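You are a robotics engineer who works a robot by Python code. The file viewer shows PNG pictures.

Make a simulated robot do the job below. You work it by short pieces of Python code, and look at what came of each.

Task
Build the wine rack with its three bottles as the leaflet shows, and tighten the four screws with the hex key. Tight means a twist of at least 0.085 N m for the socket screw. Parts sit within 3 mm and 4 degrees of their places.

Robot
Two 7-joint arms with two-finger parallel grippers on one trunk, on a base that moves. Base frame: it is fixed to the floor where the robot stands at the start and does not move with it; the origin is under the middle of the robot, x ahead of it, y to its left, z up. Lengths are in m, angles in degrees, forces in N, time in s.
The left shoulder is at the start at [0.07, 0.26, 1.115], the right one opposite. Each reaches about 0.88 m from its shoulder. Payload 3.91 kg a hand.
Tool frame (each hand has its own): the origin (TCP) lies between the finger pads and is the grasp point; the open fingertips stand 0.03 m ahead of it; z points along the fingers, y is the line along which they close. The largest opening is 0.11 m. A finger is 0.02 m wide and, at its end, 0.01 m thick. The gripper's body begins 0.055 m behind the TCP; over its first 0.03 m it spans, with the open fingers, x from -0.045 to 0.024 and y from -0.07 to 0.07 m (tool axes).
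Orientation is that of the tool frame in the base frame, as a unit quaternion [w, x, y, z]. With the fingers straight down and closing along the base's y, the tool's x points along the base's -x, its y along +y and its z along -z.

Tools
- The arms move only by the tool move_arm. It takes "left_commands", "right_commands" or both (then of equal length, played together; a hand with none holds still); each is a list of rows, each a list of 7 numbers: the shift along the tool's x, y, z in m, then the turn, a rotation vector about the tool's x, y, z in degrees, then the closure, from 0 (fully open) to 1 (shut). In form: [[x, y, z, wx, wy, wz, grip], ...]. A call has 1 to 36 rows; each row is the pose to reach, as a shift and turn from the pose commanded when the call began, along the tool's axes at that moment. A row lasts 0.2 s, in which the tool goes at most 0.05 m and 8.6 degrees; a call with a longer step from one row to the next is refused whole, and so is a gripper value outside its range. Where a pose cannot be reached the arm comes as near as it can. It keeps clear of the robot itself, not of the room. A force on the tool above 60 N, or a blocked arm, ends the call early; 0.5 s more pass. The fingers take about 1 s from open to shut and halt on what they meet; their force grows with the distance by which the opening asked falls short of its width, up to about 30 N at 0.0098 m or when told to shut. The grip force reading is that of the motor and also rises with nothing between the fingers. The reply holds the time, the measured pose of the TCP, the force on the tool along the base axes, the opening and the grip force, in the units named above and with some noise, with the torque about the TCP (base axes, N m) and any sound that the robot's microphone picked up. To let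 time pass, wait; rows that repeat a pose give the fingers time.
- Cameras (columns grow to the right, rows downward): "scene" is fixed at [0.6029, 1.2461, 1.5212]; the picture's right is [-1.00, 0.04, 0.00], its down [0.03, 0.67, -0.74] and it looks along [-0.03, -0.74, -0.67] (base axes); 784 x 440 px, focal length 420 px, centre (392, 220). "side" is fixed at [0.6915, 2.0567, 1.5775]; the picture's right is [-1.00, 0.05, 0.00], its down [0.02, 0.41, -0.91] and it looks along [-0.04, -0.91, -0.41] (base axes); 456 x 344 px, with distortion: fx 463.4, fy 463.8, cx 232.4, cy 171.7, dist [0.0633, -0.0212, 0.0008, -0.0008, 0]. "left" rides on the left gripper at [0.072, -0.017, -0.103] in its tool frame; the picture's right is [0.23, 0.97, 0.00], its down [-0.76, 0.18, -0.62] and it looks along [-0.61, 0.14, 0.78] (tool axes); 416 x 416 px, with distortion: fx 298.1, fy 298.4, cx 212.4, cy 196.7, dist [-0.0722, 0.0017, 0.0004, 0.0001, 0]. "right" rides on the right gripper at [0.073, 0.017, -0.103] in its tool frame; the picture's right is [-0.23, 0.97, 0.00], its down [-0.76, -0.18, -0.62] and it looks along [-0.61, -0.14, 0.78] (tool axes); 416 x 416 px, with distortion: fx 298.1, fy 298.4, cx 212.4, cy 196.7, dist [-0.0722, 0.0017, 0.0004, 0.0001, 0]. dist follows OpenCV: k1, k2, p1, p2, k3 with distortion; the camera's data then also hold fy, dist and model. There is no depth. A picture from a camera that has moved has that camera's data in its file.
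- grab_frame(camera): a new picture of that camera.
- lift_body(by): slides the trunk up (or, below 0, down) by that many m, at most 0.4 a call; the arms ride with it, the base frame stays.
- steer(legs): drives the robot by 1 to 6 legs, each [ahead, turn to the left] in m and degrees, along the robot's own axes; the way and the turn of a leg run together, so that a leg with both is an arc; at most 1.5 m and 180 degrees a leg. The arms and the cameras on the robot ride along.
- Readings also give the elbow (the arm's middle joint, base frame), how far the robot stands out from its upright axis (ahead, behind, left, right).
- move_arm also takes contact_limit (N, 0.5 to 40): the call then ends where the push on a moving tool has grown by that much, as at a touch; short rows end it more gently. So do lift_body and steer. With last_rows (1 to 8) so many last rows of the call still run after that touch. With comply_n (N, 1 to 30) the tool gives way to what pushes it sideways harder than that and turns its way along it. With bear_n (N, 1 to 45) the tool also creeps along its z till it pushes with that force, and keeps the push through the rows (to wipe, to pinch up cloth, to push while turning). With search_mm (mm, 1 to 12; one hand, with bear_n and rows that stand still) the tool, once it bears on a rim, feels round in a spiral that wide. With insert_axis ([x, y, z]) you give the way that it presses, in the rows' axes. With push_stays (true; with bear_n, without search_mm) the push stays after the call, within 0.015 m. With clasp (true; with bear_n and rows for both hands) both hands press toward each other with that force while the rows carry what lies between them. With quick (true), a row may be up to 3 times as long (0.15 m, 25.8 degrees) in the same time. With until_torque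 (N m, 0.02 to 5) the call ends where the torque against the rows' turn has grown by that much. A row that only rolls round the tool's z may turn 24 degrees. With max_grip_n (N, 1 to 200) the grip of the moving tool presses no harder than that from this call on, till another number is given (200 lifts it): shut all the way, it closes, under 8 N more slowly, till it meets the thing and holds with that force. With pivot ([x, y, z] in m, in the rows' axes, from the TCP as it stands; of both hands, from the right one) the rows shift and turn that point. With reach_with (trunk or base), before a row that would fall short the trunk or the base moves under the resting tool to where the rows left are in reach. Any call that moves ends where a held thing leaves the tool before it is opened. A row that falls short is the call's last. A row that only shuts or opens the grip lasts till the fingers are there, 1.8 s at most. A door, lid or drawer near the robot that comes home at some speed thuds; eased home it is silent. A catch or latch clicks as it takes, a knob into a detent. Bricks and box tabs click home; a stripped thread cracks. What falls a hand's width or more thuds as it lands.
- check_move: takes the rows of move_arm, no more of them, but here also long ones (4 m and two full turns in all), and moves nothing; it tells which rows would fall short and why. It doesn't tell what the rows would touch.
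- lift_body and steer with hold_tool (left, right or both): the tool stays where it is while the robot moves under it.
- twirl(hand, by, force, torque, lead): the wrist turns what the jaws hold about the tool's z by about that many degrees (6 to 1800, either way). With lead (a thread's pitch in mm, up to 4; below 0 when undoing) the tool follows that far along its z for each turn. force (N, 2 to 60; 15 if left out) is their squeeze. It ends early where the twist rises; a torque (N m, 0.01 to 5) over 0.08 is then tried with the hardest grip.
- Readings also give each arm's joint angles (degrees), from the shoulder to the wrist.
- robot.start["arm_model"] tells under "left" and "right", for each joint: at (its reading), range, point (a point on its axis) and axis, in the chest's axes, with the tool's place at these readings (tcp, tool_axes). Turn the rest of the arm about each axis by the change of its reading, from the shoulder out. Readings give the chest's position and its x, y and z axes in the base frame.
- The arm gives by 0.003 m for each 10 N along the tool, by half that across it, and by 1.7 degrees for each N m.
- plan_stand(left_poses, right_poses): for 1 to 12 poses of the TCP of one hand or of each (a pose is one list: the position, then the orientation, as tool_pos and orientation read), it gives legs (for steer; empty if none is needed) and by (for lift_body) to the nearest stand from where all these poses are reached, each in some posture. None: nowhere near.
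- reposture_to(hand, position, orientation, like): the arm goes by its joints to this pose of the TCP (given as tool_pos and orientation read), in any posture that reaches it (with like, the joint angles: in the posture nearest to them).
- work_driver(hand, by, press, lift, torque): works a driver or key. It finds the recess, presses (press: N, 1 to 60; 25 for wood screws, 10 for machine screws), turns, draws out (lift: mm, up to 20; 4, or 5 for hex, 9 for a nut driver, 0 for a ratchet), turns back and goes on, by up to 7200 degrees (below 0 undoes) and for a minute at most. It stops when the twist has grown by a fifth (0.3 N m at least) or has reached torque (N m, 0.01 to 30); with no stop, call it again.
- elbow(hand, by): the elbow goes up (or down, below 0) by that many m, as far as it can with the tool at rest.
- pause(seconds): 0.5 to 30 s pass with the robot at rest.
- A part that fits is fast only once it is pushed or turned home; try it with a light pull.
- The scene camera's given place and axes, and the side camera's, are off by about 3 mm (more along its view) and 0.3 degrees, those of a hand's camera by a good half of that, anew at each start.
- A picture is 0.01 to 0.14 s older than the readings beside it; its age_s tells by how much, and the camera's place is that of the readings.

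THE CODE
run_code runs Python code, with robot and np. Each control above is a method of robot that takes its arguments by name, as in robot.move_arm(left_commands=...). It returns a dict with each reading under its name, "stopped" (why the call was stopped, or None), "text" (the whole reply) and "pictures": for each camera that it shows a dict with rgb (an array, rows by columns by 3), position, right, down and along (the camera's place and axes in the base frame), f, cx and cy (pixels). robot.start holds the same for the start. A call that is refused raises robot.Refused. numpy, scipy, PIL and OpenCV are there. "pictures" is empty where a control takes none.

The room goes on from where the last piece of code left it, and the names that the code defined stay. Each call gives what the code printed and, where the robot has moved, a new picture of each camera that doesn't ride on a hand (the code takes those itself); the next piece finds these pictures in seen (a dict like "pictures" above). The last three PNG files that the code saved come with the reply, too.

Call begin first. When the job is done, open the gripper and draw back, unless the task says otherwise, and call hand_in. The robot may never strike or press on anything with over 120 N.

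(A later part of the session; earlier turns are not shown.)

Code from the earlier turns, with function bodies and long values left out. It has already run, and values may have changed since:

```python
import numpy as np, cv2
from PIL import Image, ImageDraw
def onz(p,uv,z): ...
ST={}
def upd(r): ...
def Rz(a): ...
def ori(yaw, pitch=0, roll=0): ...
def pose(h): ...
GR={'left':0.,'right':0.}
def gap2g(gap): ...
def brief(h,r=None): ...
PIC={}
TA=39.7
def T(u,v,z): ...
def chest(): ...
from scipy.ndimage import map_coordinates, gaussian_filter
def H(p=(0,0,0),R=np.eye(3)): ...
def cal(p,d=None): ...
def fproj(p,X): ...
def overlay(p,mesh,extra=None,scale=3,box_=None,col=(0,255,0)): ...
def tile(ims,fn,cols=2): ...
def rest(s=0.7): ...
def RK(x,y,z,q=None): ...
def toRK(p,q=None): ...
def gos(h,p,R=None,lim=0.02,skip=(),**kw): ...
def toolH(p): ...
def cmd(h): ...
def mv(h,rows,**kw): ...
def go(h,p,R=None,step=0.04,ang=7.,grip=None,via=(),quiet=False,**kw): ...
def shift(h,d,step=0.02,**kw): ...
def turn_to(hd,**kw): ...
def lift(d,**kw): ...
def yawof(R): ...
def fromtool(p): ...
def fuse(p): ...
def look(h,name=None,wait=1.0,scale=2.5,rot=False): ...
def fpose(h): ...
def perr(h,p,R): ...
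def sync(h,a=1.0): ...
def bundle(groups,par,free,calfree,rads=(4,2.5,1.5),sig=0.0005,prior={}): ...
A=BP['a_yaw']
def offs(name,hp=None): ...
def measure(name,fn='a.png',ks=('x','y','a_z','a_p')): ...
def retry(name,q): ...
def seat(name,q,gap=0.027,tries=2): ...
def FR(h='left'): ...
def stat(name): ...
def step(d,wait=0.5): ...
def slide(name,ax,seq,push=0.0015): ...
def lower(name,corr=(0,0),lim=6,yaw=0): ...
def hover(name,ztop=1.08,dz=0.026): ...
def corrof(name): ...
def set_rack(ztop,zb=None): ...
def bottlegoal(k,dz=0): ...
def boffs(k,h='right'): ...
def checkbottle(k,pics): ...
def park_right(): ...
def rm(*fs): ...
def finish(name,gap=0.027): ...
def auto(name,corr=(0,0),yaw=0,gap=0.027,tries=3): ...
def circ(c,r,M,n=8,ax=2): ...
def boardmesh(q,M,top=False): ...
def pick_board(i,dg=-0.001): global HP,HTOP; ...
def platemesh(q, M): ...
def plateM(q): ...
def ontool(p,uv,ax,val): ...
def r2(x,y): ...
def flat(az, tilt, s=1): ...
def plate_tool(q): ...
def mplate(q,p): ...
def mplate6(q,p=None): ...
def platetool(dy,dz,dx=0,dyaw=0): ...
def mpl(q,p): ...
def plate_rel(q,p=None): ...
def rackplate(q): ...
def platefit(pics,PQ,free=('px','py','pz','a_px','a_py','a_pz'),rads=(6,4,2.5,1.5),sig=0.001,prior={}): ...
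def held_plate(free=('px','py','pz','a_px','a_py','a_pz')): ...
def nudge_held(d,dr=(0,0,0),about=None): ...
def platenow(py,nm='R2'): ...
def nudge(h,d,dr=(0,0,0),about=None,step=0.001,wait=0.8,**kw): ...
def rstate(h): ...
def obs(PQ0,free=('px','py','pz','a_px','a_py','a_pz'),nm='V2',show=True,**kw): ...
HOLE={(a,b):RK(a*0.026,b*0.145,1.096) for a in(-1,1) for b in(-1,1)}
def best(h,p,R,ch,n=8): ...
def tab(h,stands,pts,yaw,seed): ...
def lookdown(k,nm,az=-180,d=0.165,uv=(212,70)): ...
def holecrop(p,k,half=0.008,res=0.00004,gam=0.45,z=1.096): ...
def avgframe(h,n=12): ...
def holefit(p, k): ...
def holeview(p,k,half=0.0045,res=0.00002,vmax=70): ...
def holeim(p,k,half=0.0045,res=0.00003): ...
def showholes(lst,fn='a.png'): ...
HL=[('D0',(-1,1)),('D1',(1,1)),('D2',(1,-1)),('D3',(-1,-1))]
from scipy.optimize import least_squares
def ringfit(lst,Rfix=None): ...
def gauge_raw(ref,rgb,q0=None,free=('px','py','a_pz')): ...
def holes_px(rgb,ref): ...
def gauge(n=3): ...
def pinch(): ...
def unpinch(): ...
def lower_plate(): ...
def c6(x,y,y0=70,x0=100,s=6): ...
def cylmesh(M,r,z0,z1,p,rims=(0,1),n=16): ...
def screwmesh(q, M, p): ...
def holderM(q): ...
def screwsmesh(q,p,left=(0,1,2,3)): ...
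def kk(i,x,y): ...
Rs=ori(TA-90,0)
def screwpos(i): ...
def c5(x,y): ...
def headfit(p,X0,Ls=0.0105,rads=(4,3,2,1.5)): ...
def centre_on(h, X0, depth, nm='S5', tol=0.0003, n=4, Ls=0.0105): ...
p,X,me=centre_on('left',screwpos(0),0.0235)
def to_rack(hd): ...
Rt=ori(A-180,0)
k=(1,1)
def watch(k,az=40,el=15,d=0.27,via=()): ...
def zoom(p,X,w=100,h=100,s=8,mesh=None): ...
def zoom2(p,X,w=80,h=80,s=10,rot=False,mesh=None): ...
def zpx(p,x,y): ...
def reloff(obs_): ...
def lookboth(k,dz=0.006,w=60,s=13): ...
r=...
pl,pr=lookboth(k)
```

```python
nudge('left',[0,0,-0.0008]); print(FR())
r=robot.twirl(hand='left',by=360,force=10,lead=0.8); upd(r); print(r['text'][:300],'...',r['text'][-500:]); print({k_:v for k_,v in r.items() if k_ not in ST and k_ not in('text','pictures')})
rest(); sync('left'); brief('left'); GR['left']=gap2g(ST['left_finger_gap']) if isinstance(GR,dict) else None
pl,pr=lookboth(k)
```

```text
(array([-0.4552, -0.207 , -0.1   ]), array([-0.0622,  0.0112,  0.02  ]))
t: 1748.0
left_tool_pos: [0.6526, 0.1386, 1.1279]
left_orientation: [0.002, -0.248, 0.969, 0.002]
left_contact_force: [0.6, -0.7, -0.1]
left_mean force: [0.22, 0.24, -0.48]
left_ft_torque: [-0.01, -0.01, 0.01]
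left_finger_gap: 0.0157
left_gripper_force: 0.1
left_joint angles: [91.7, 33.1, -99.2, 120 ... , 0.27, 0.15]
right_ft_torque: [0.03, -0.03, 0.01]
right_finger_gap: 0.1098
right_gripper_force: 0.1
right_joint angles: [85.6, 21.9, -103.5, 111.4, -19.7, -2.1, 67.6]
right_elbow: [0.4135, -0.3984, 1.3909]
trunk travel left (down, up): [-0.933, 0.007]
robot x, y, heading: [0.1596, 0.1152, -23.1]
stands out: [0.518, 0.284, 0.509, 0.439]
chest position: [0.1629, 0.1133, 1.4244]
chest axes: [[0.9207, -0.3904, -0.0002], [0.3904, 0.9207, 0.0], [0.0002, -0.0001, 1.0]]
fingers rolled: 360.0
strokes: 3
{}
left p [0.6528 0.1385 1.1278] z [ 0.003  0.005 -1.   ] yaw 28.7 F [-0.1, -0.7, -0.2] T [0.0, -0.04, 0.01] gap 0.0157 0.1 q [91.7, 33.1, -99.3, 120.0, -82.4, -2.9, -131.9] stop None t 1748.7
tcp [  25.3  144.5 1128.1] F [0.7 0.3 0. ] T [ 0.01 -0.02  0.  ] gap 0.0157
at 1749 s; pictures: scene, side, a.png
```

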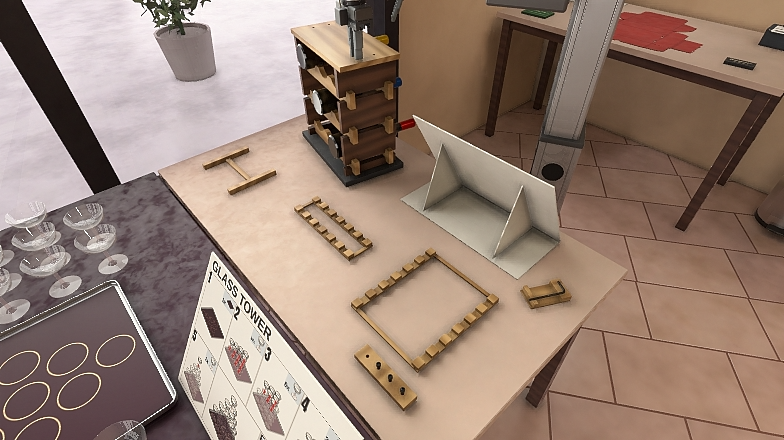

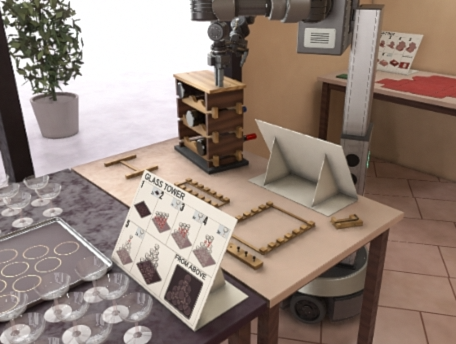

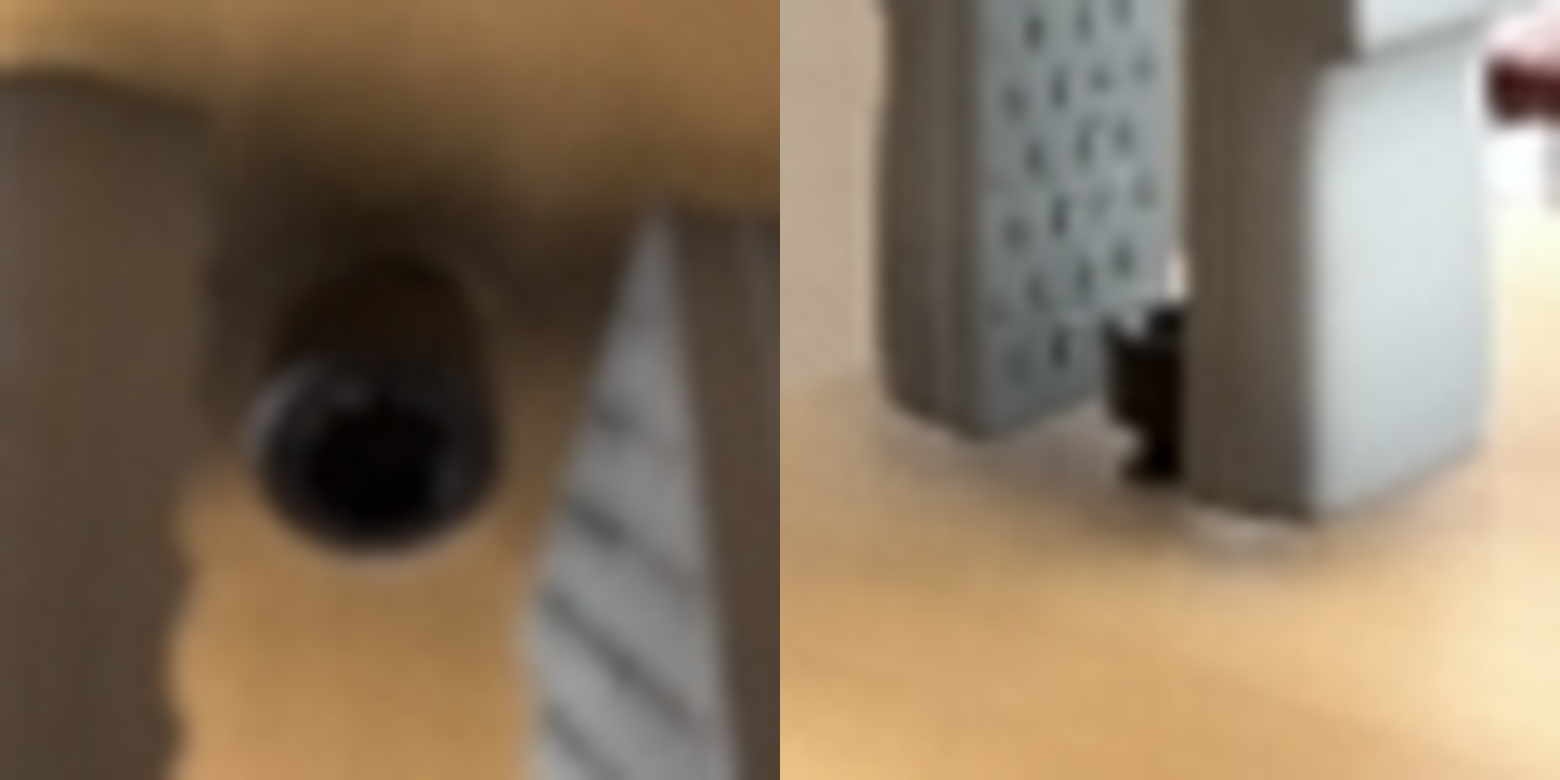

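```python
print(GR)
nudge('left',[0,0,0.022],step=0.004)
def headheight(k,nm='T2',show=True,z0=1.104):
    pr=avgframe('right',4); pr['rgb']=pr['rgbf'].round().astype('uint8'); PIC[nm]=pr
    if show: zoom2(pr,HOLE[k]+[0,0,0.004],30,30,26,True).save('b.png')
    return pr
pr=headheight(k,'T2')
pl,pr=lookboth(k)
```

```text
{'left': 0.8572727272727273, 'right': 0.0}
tcp [  24.2  143.9 1150. ] F [-0.5 -0.7 -0.1] T [ 0.02 -0.01 -0.02] gap 0.0157
at 1753 s; pictures: scene, side, b.png, a.png
```

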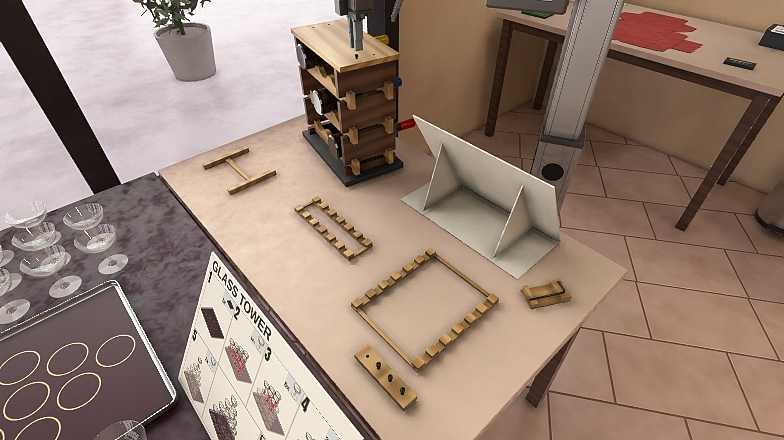

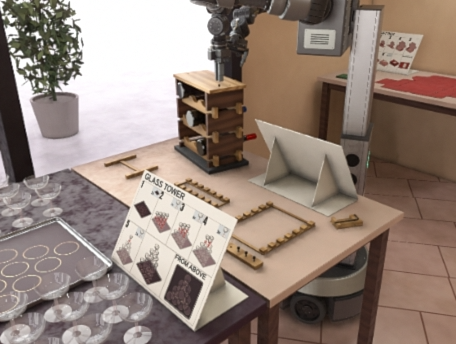

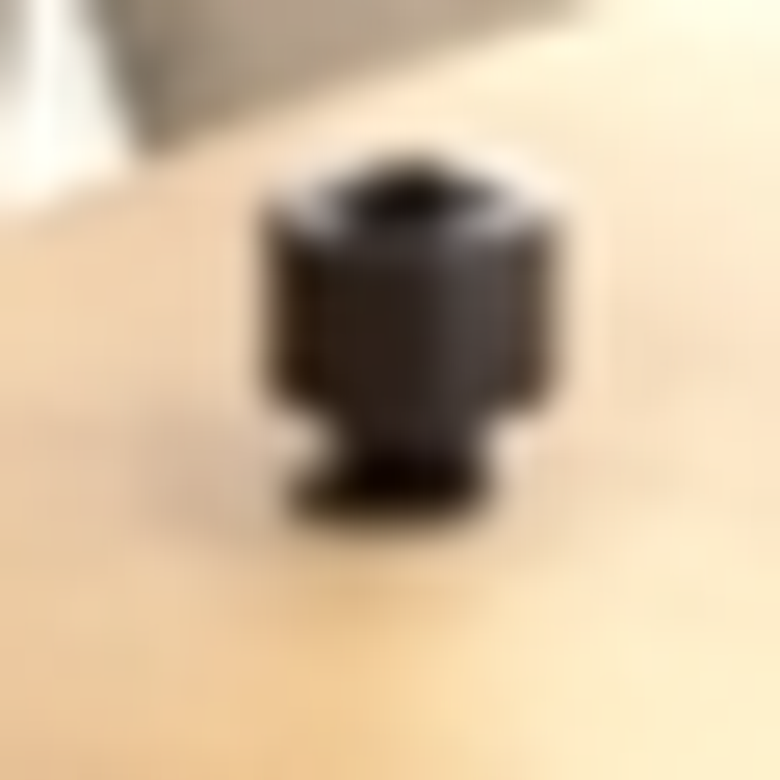

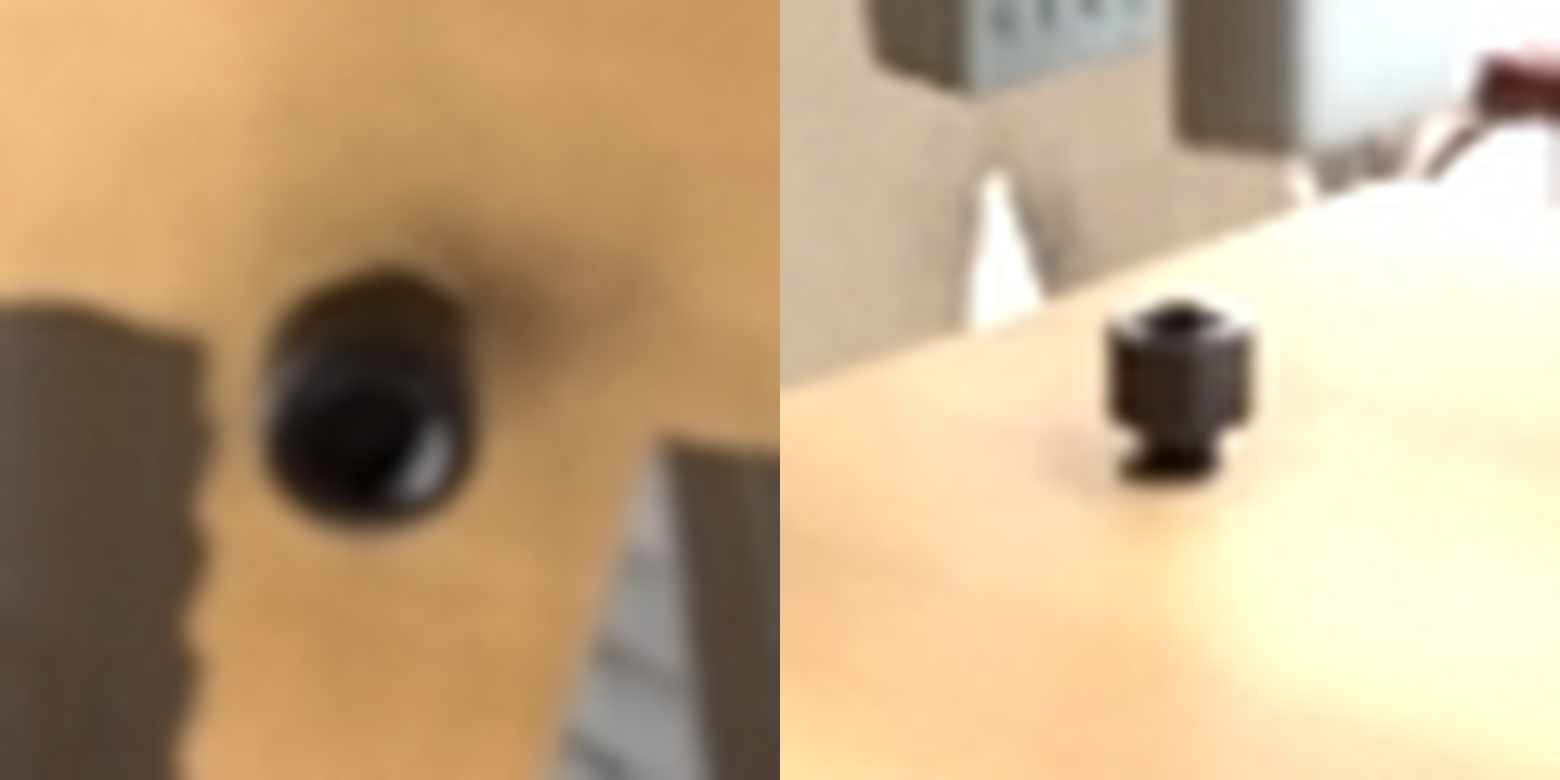

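```python
def socket_px(p,X0,rad=7):
    pp=cal(p); u0=np.array(fproj(pp,np.array(X0)[None]))[0]; g=p['rgb'].astype(float).mean(2); g=gaussian_filter(g,1.6)
    x0,y0=int(round(u0[0])),int(round(u0[1])); w=g[y0-rad:y0+rad+1,x0-rad:x0+rad+1]; j=np.unravel_index(w.argmin(),w.shape); return np.array([x0-rad+j[1],y0-rad+j[0]],float)
def silfit(p,X0,gap=0.003,hh=0.006,rh=0.00445):
    # dark silhouette of an upright head (top centre X0) against the bright wood: best overlap
    pp=cal(p); g=p['rgb'].astype(float)[...,0]-p['rgb'].astype(float)[...,2]*0.8   # woodness
    an=np.linspace(0,2*np.pi,48,endpoint=False); c=np.c_[np.cos(an),np.sin(an),0*an]
    o=pp['position']-X0; o2=o[:2]/np.linalg.norm(o[:2]); far=(c[:,:2]@o2)<0.25
    def ring(X,r): return np.array(fproj(pp,X+r*c[far]))
    def sc(X):
        s=0
        for dr in(0.0004,0.0008):
            a=ring(X,rh+dr); b=ring(X,rh-dr); s+=(map_coordinates(g,a.T[::-1],order=1)-map_coordinates(g,b.T[::-1],order=1)).mean()
        return s
    best_=None
    for stepm,n in((0.0005,6),(0.0001,4)):
        C=X0 if best_ is None else best_[1]
        best_=max(((sc(C+[i*stepm,j*stepm,0]),C+[i*stepm,j*stepm,0]) for i in range(-n,n+1) for j in range(-n,n+1)),key=lambda t:t[0])
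    X=best_[1]; t=(np.linalg.inv(toolH(p))@np.r_[X,1])[:3]
    return X,t,cylmesh(H(X),rh,-hh,0,p)
def centre_head(h,X0,depth,tol=0.00035,n=4,nm='S5'):
    for i in range(n):
        p=look(h,nm,scale=0,wait=0.6); X,t,me=silfit(p,X0); e=t-np.array([0,0,depth]); print('head in tool',(t*1000).round(2))
        if np.abs(e[:2]).max()<tol and abs(e[2])<0.0007: break
        if i<n-1:
            pc,Rc_=cmd(h); go(h,pc+Rc_@e*(1 if i==0 else 0.7),Rc_,step=0.003,quiet=True)
    return p,X,me
pc,_=cmd('left')
gos('left',pc,ori(A-90,0),quiet=True,lim=0.01,ang=8) if False else None
print(ST['left_joint angles'][6])
gos('left',pc,Rt,via=[(pc,ori(A-270,0))],quiet=True,lim=0.01,ang=8); brief('left')
p,X,me=centre_head('left',np.r_[HOLE[k][:2],1.1054],0.033)
p,X,me=centre_head('left',np.r_[HOLE[k][:2],1.1054],0.025)
zoom2(p,X,60,60,13,mesh=me).save('a.png')
```

```text
-129.5
NOT MOVED left hand would fall short: row 19 (row 19: joint 3, 7 at its end (1 is at the shoulder); short by 0.001 m and 133.0 degrees; another posture of the arm reaches the last pose; with reach_with the robot looks for a place from which the rows are in reach)
Traceback (most recent call last):
  File "code188", line 31, in <module>
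    gos('left',pc,Rt,via=[(pc,ori(A-270,0))],quiet=True,lim=0.01,ang=8); brief('left')
    ~~~^^^^^^^^^^^^^^^^^^^^^^^^^^^^^^^^^^^^^^^^^^^^^^^^^^^^^^^^^^^^^^^^
  File "code29", line 20, in gos
    if not ok(t): print('NOT MOVED',t); raise RuntimeError('short')
                                        ^^^^^^^^^^^^^^^^^^^^^^^^^^^
RuntimeError: short
at 1753 s; pictures: scene, side
```

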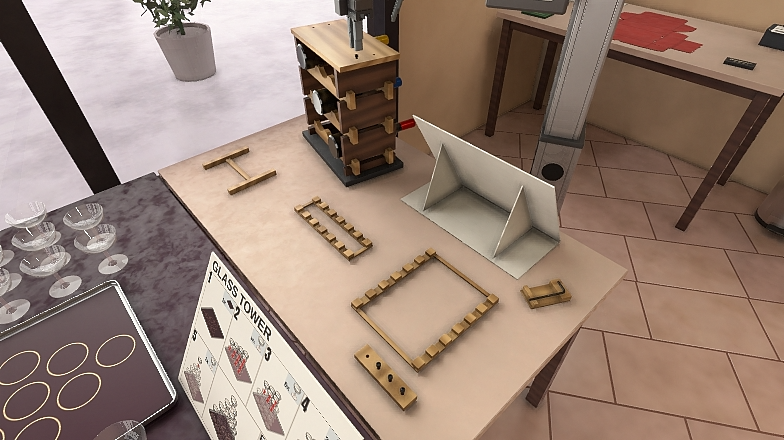

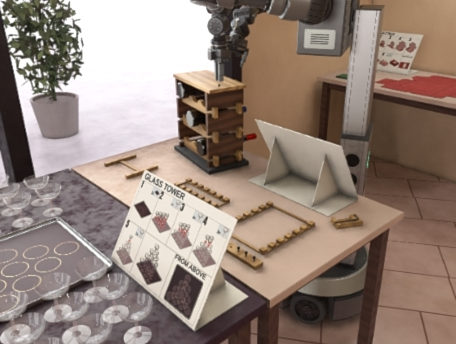

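```python
def roll_to(h,yaw_target,j7_target,p=None):
    # roll about the vertical in calls of at most 90 degrees toward the wrist angle j7_target, ending at yaw_target
    for i in range(6):
        pc,Rc_=cmd(h); pc=pc if p is None else p; y=yawof(Rc_); j=ST[h+'_joint angles'][6]
        sg=1 if h=='left' else JS['right']
        d=(yaw_target-y+180)%360-180; d=min((d+360*n for n in(-1,0,1)),key=lambda v:abs(j+sg*v-j7_target))
        if abs(d)<=100: gos(h,pc,ori(yaw_target,0),quiet=True,lim=0.005,ang=8); return
        gos(h,pc,ori(y+np.sign(d)*90,0),quiet=True,lim=0.005,ang=8)
JS={'right':1}
print(yawof(cmd('left')[1]))
roll_to('left',A-180,50); brief('left')
p,X,me=centre_head('left',np.r_[HOLE[k][:2],1.1054],0.033)
p,X,me=centre_head('left',np.r_[HOLE[k][:2],1.1054],0.025)
zoom2(p,X,60,60,13,mesh=me).save('a.png')
```

```text
28.6510066889559
left p [0.654  0.1387 1.1503] z [ 0.002 -0.001 -1.   ] yaw -151.5 F [0.1, -0.2, -0.2] T [-0.01, 0.04, -0.03] gap 0.0157 0.0 q [104.4, 31.3, -113.6, 122.3, -70.0, 1.8, 50.3] stop None t 1758.4
head in tool [-1.15 -0.27 44.45]
head in tool [-0.83 -0.23 32.89]
head in tool [ 0.81  0.42 32.27]
head in tool [ 0.51  0.28 33.25]
head in tool [ 0.51  0.28 33.2 ]
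head in tool [ 0.51 -0.07 24.39]
head in tool [ 0.46 -0.11 24.44]
head in tool [ 0.38 -0.15 24.44]
at 1767 s; pictures: scene, side, a.png
```

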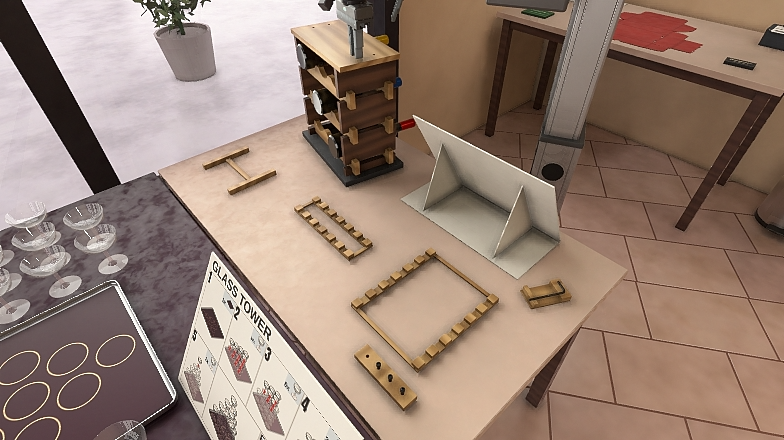

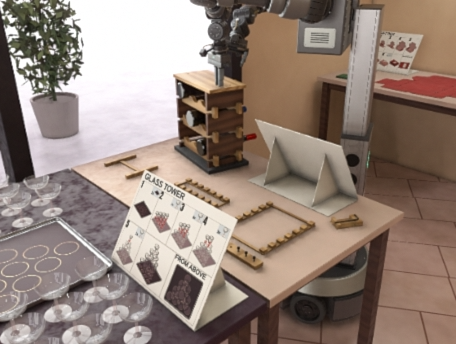

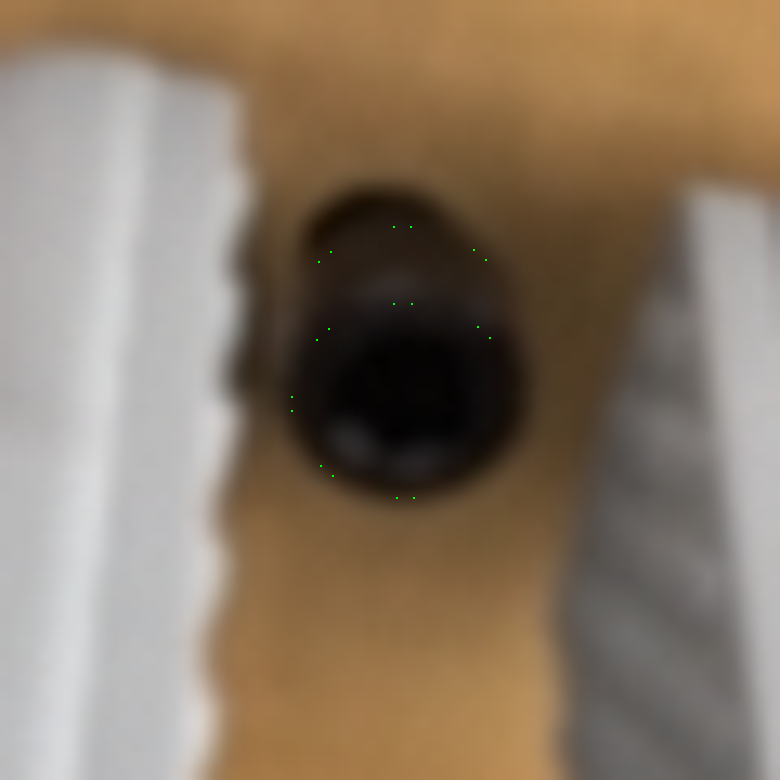

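```python
def twirl(h,by,force=8,lead=0.8,**kw):
    r=robot.twirl(hand=h,by=by,force=force,lead=lead,**kw); upd(r); t=r['text']; print(t[t.find('chest axes'):].split('\n',1)[-1].replace('\n',' | '),'| stopped:',r['stopped'])
    rest(0.5); sync(h); GR[h]=gap2g(ST[h+'_finger_gap']); brief(h)
twirl('left',720)
nudge('left',[0,0,0.022],step=0.004)
pr=headheight(k,'T3',show=False)
tile([zoom2(PIC[n],HOLE[k]+[0,0,0.004],30,30,26,True) for n in('T2','T3')],'a.png')
```

```text
fingers rolled: 720.0 | strokes: 5 | stopped: None
left p [0.6534 0.1382 1.128 ] z [-0.007  0.002 -1.   ] yaw 28.0 F [-0.2, 0.0, 0.7] T [-0.01, 0.0, -0.01] gap 0.0155 0.0 q [90.4, 33.4, -97.4, 119.6, -83.7, -3.0, -133.0] stop None t 1803.8
at 1807 s; pictures: scene, side, a.png
```

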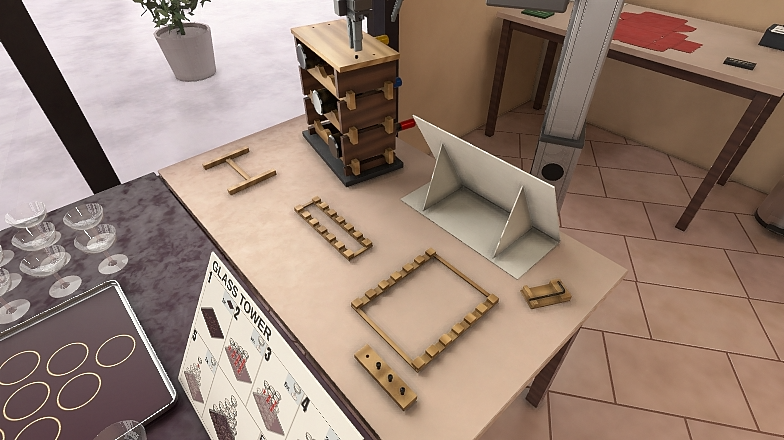

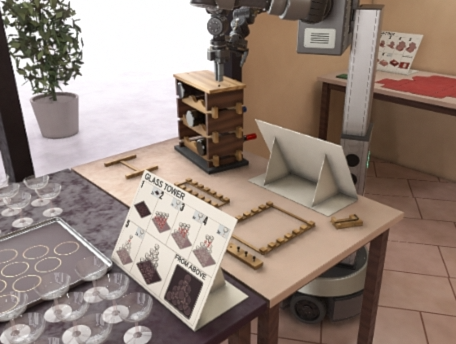

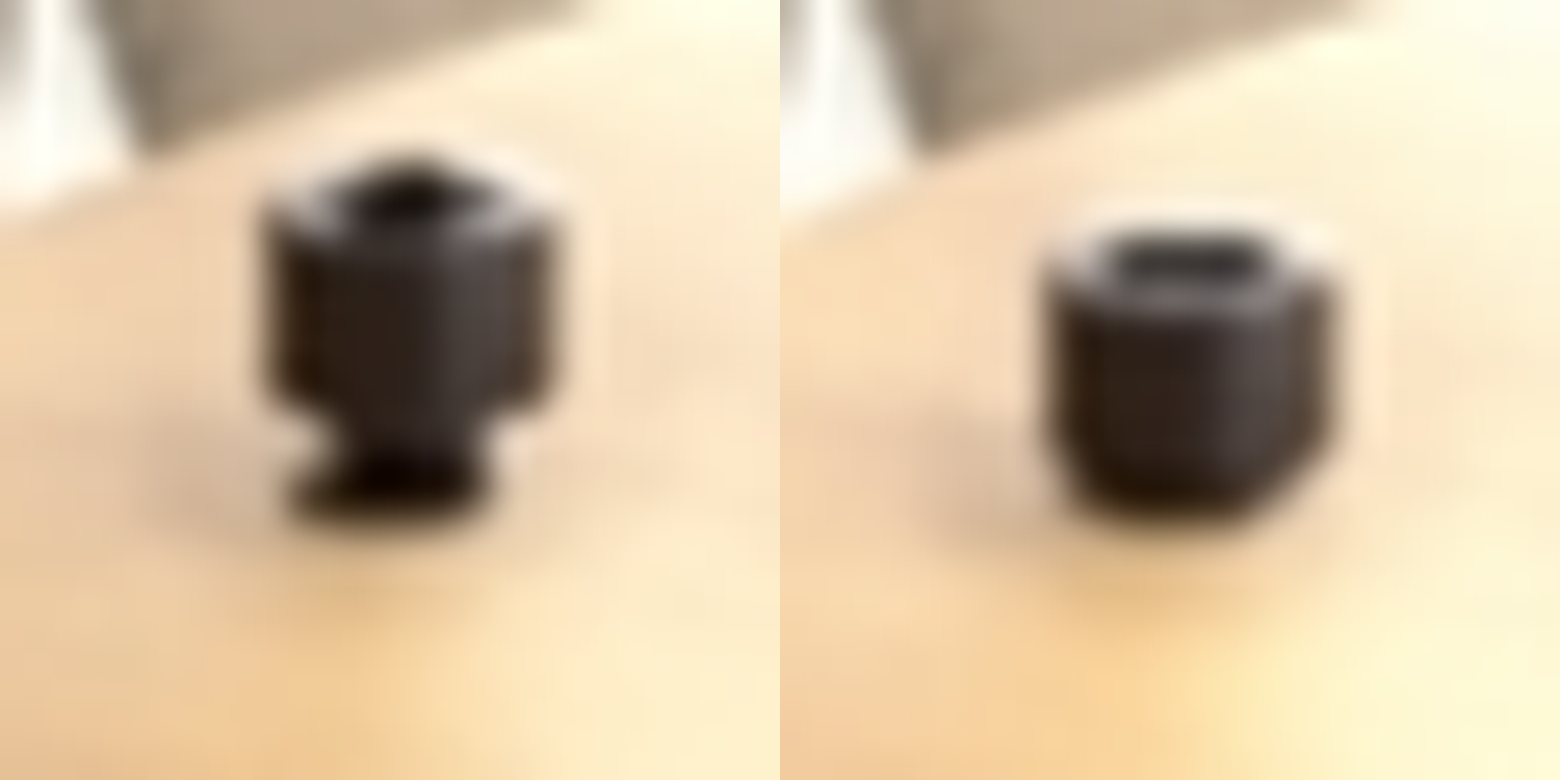

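```python
def leave_rack():
    pc,Rc_=cmd('left'); gos('left',np.r_[pc[:2],1.185],Rc_,quiet=True,lim=0.005,step=0.015)
    gos('right',RK(-0.30,-0.20,1.22),ori(A+50,0),quiet=True); park_right()
    roll_to('left',A-180,45)
    gos('left',T(0.80,-0.25,1.20),ori(TA-180,0),quiet=True)
def to_screws():
    turn_to(-45); lift(1.25-chest()[0][2])
def pick_screw(i):
    gos('left',screwpos(i)+[0,0,0.042],Rs,via=[(T(0.93,0.15,0.92),ori(TA-110,0)),(screwpos(i)+Rz(TA)@[-0.01,0,0.08],Rs)],quiet=True,grip=gap2g(0.022),lim=0.005,step=0.03); rest(); sync('left')
    X0=screwpos(i)
    p,X,me=centre_head('left',X0,0.034,n=2)
    p,X,me=centre_head('left',X0,0.0245,n=4,tol=0.0004)
    im1=zoom2(p,X,60,60,13,mesh=me)
    r=mv('left',[[0,0,0,0,0,0,g] for g in [0.84,0.87,0.89,0.91,0.93,0.96,1,1,1]],max_grip_n=200); rest(); brief('left')
    r=shift('left',[0,0,0.016],step=0.002,quiet=True,contact_limit=5); print(r['stopped'])
    if r['stopped']: raise RuntimeError('stuck')
    r=shift('left',[0,0,0.04],step=0.01,quiet=True); rest(); brief('left')
    p2=look('left','S7',scale=0); tp,R=p2['tool']
    tile([im1,zoom2(p2,tp+R@[0,0,0.033],60,60,13)],'a.png')
leave_rack(); to_screws(); pick_screw(1)
```

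```text
base [  0.196  -0.013 -44.9  ] None
chest z 1.2518 None
head in tool [ 1.41  2.5  42.  ]
head in tool [-1.62 -0.02 35.22]
head in tool [-1.51  0.   35.22]
head in tool [-0.76 -0.97 23.93]
head in tool [-0.76  0.41 23.96]
head in tool [-0.38 -0.3  24.31]
left p [0.6159 0.8197 0.7761] z [-0.004 -0.003 -1.   ] yaw -50.2 F [0.0, -0.6, 0.5] T [-0.03, 0.0, 0.02] gap 0.0087 17.6 q [69.4, 63.5, -123.6, 42.5, -43.5, 28.2, 39.3] stop None t 1841.0
None
left p [0.6159 0.8189 0.831 ] z [-0.004 -0.003 -1.   ] yaw -50.2 F [0.5, 0.0, -0.2] T [0.02, -0.01, 0.0] gap 0.0087 17.0 q [81.0, 69.5, -123.4, 51.3, -53.6, 22.1, 35.2] stop None t 1844.9
at 1846 s; pictures: scene, side, a.png
```

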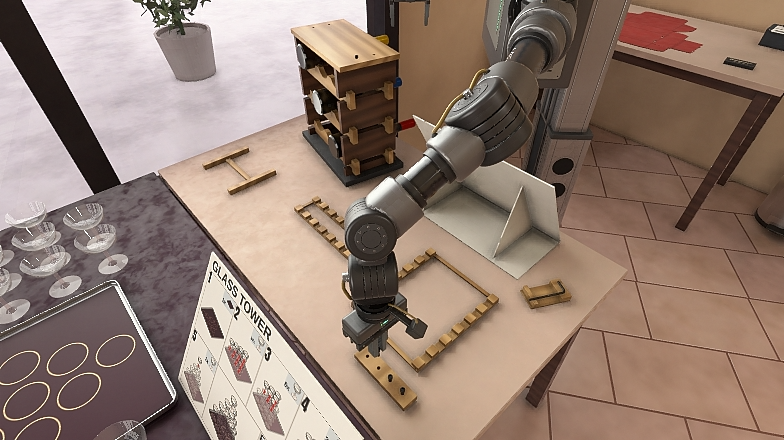

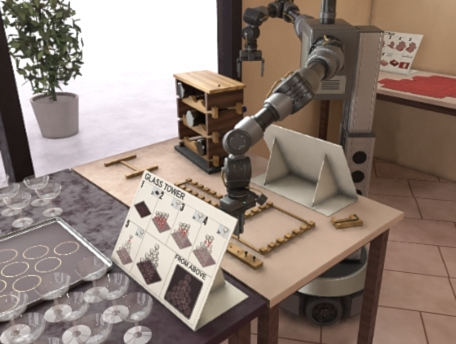

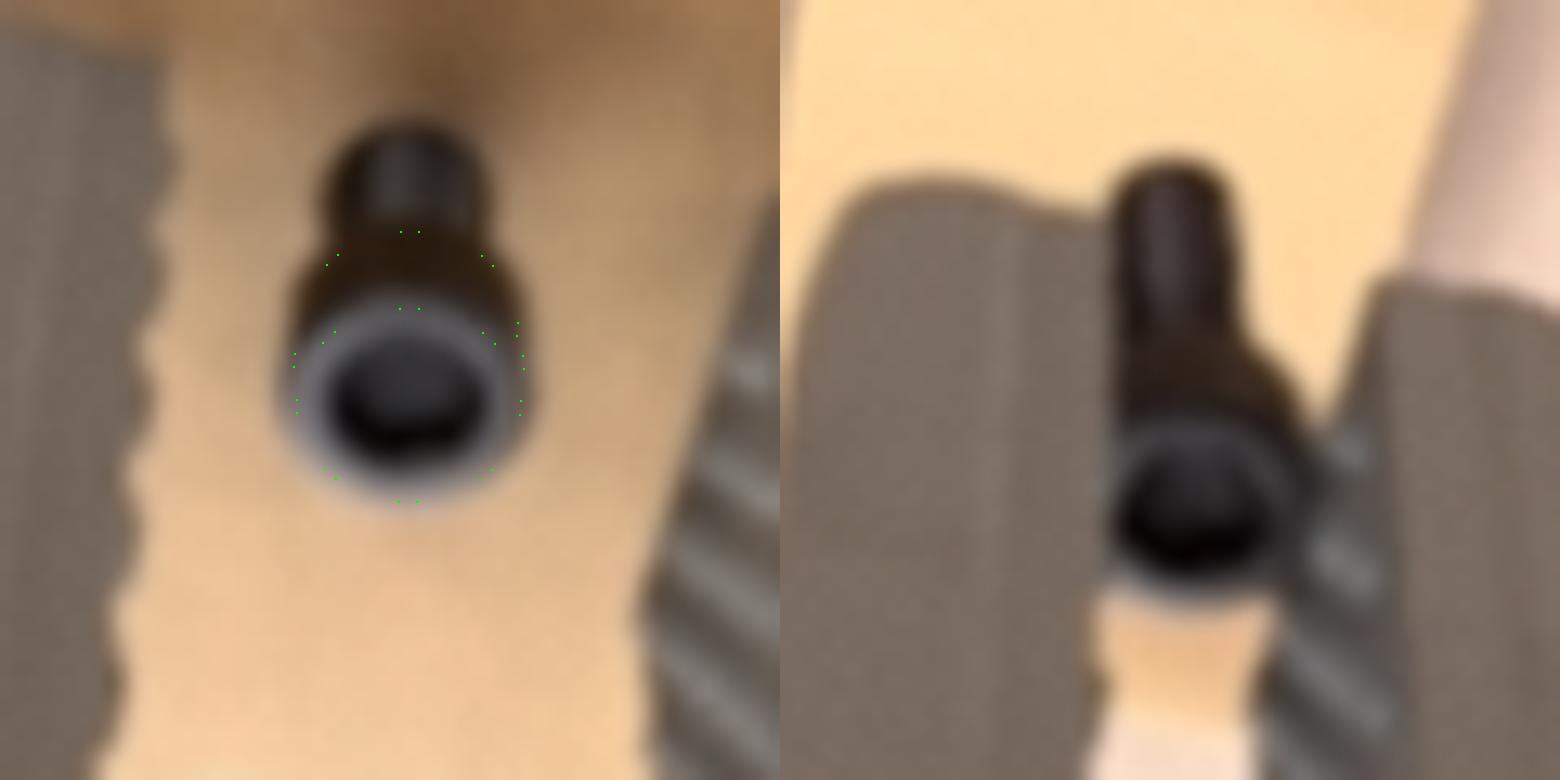

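```python
to_rack(-71)
gos('left',RK(0,-0.10,1.185),Rt,via=[(RK(0.15,0.05,1.19),Rt)],quiet=True,lim=0.02); brief('left')
for i,kk_ in ((2,(1,-1)),(3,(-1,-1))):
    lookdown(kk_,'D%d'%i,d=0.184,uv=(212,60)); PIC['D%d'%i]=avgframe('left')
showholes(HL[2:],'c.png')
k=(-1,-1)
gos('left',HOLE[k]+[0,0,0.06],Rt,via=[(HOLE[k]+[0,0,0.075],Rt)],quiet=True,lim=0.01,step=0.015); rest(); brief('left')
watch(k,az=35)
pl,pr=lookboth(k,dz=0.012)
```

```text
chest z 1.4215 None
base [  0.196  -0.014 -70.5  ] None
left p [0.7906 0.2711 1.1838] z [ 0.004 -0.001 -1.   ] yaw -145.9 F [0.8, -0.3, 0.1] T [-0.02, 0.03, 0.04] gap 0.0087 17.4 q [116.3, 61.4, -123.2, 108.2, -76.8, 8.5, 19.2] stop None t 1855.2
left p [ 0.746  -0.0885  1.1826] z [-0.002 -0.    -1.   ] yaw -151.4 F [0.2, 0.5, -0.5] T [-0.02, -0.01, 0.0] gap 0.0087 17.0 q [103.4, 9.7, -113.3, 73.9, -73.1, 18.6, 33.8] stop None t 1857.7
D2 [-0.022 -0.147  1.161] [ 102.   -6. -123.   60.  -74.   16.   22.] [(0.107, 'plate', 'body')] [ 0.0268 -0.1447  1.28  ]
D3 [-0.073 -0.146  1.163] [ 103.  -10. -122.   63.  -74.   16.   29.] [(0.112, 'plate', 'body')] [-0.0241 -0.1439  1.2819]
(1, -1) [  24.7 -145.  1096. ] [  2.4   0.4 184.1]
(-1, -1) [ -27.3 -144.4 1096. ] [  3.    0.4 186. ]
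left p [ 0.7461 -0.1397  1.1558] z [ 0.002 -0.001 -1.   ] yaw -151.5 F [0.1, 0.7, 0.1] T [-0.03, 0.02, 0.03] gap 0.0087 17.2 q [100.1, -0.3, -117.4, 58.2, -71.3, 22.8, 29.3] stop None t 1865.4
right p [ 0.6815 -0.258   1.1878] z [ 0.366  0.763 -0.533] yaw 71.4 F [-1.1, -0.3, -0.4] T [0.02, 0.01, -0.01] gap 0.1098 0.1 q [88.7, 23.8, -106.2, 69.1, -25.0, 43.0, 49.7] stop None t 1868.7
tcp [ -25.2 -144.5 1156.6] F [ 0.3  0.6 -0.3] T [-0.01  0.    0.  ] gap 0.0087
at 1869 s; pictures: scene, side, c.png, a.png
```

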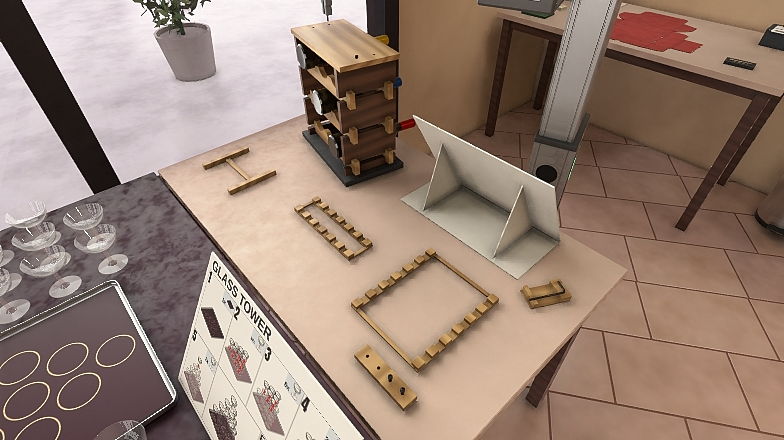

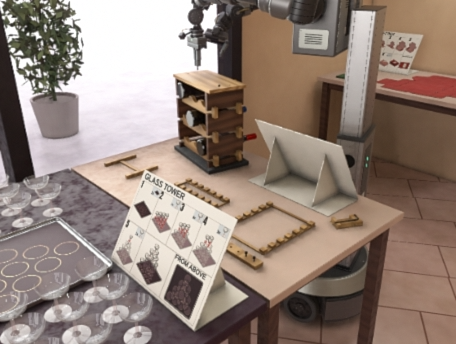

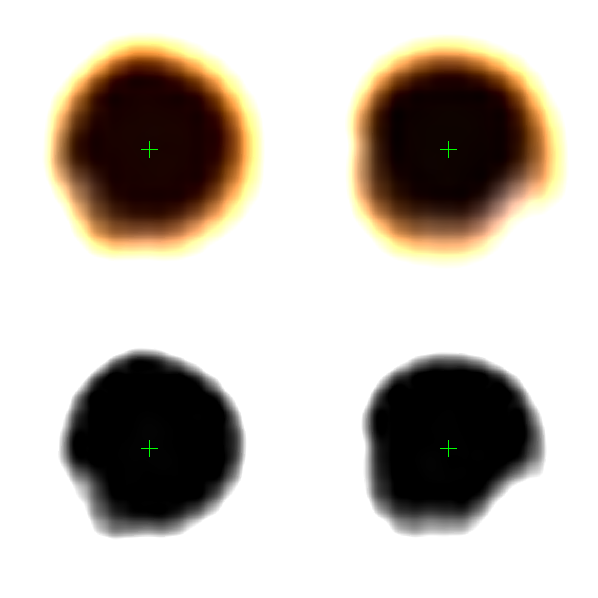

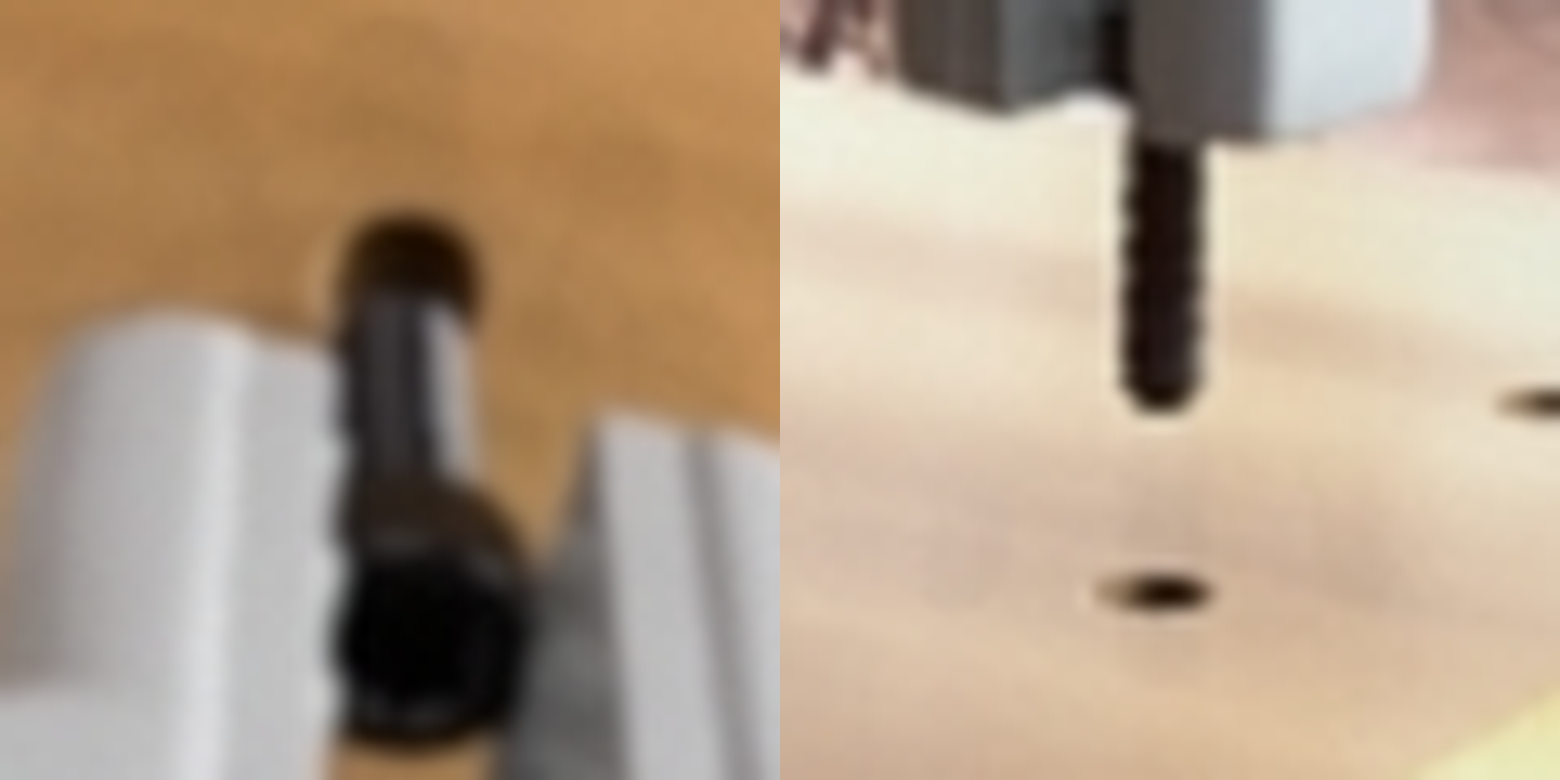

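```python
d,_=reloff([(pl,zpx(pl,409,281),zpx(pl,402,338)),(pr,zpx(pr,1155,593),zpx(pr,1160,404))]); print(d,_)
nudge('left',[-d[0]/1000,-d[1]/1000,-0.006],step=0.002,wait=0); nudge('left',[0,0,-(d[2]-8.3)/1000],step=0.001)
pl,pr=lookboth(k)
```

```text
[ 2.4   1.03 11.08] [-0.14  0.05 -0.21 -0.03]
tcp [ -29.5 -145.9 1145.4] F [-0.2 -0.2  0.5] T [0. 0. 0.] gap 0.0087
at 1872 s; pictures: scene, side, a.png
```

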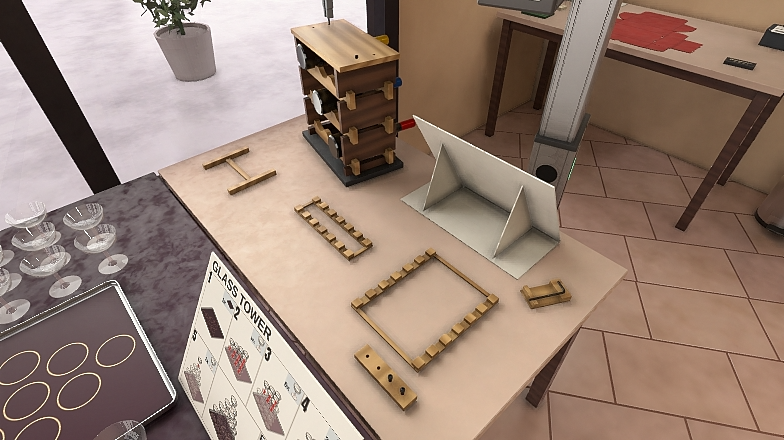

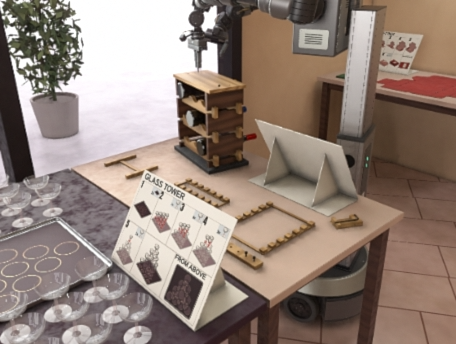

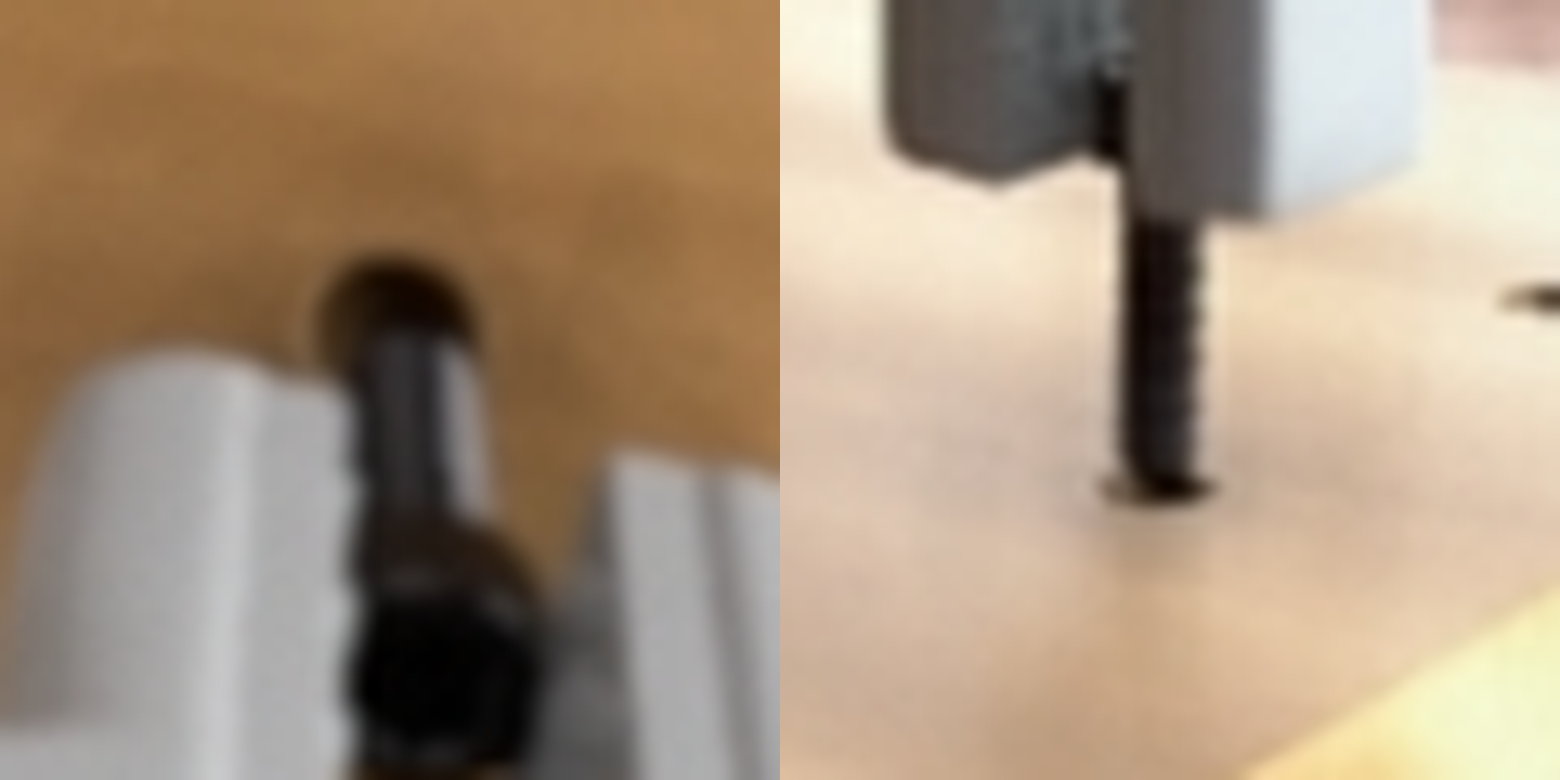

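```python
d,_=reloff([(pl,zpx(pl,397,327),zpx(pl,417,371)),(pr,zpx(pr,1159,489),zpx(pr,1159,474))]); print(d,_)
nudge('left',[-d[0]/1000*0.8,-d[1]/1000*0.8,0.0003],step=0.0005)
pl,pr=lookboth(k)
```

```text
[-1.19 -1.06  1.42] [-0.16  0.06 -0.25 -0.04]
tcp [ -28.6 -145.8 1147.2] F [-0.2  0.2 -0.4] T [ 0.04  0.03 -0.01] gap 0.0087
at 1875 s; pictures: scene, side, a.png
```

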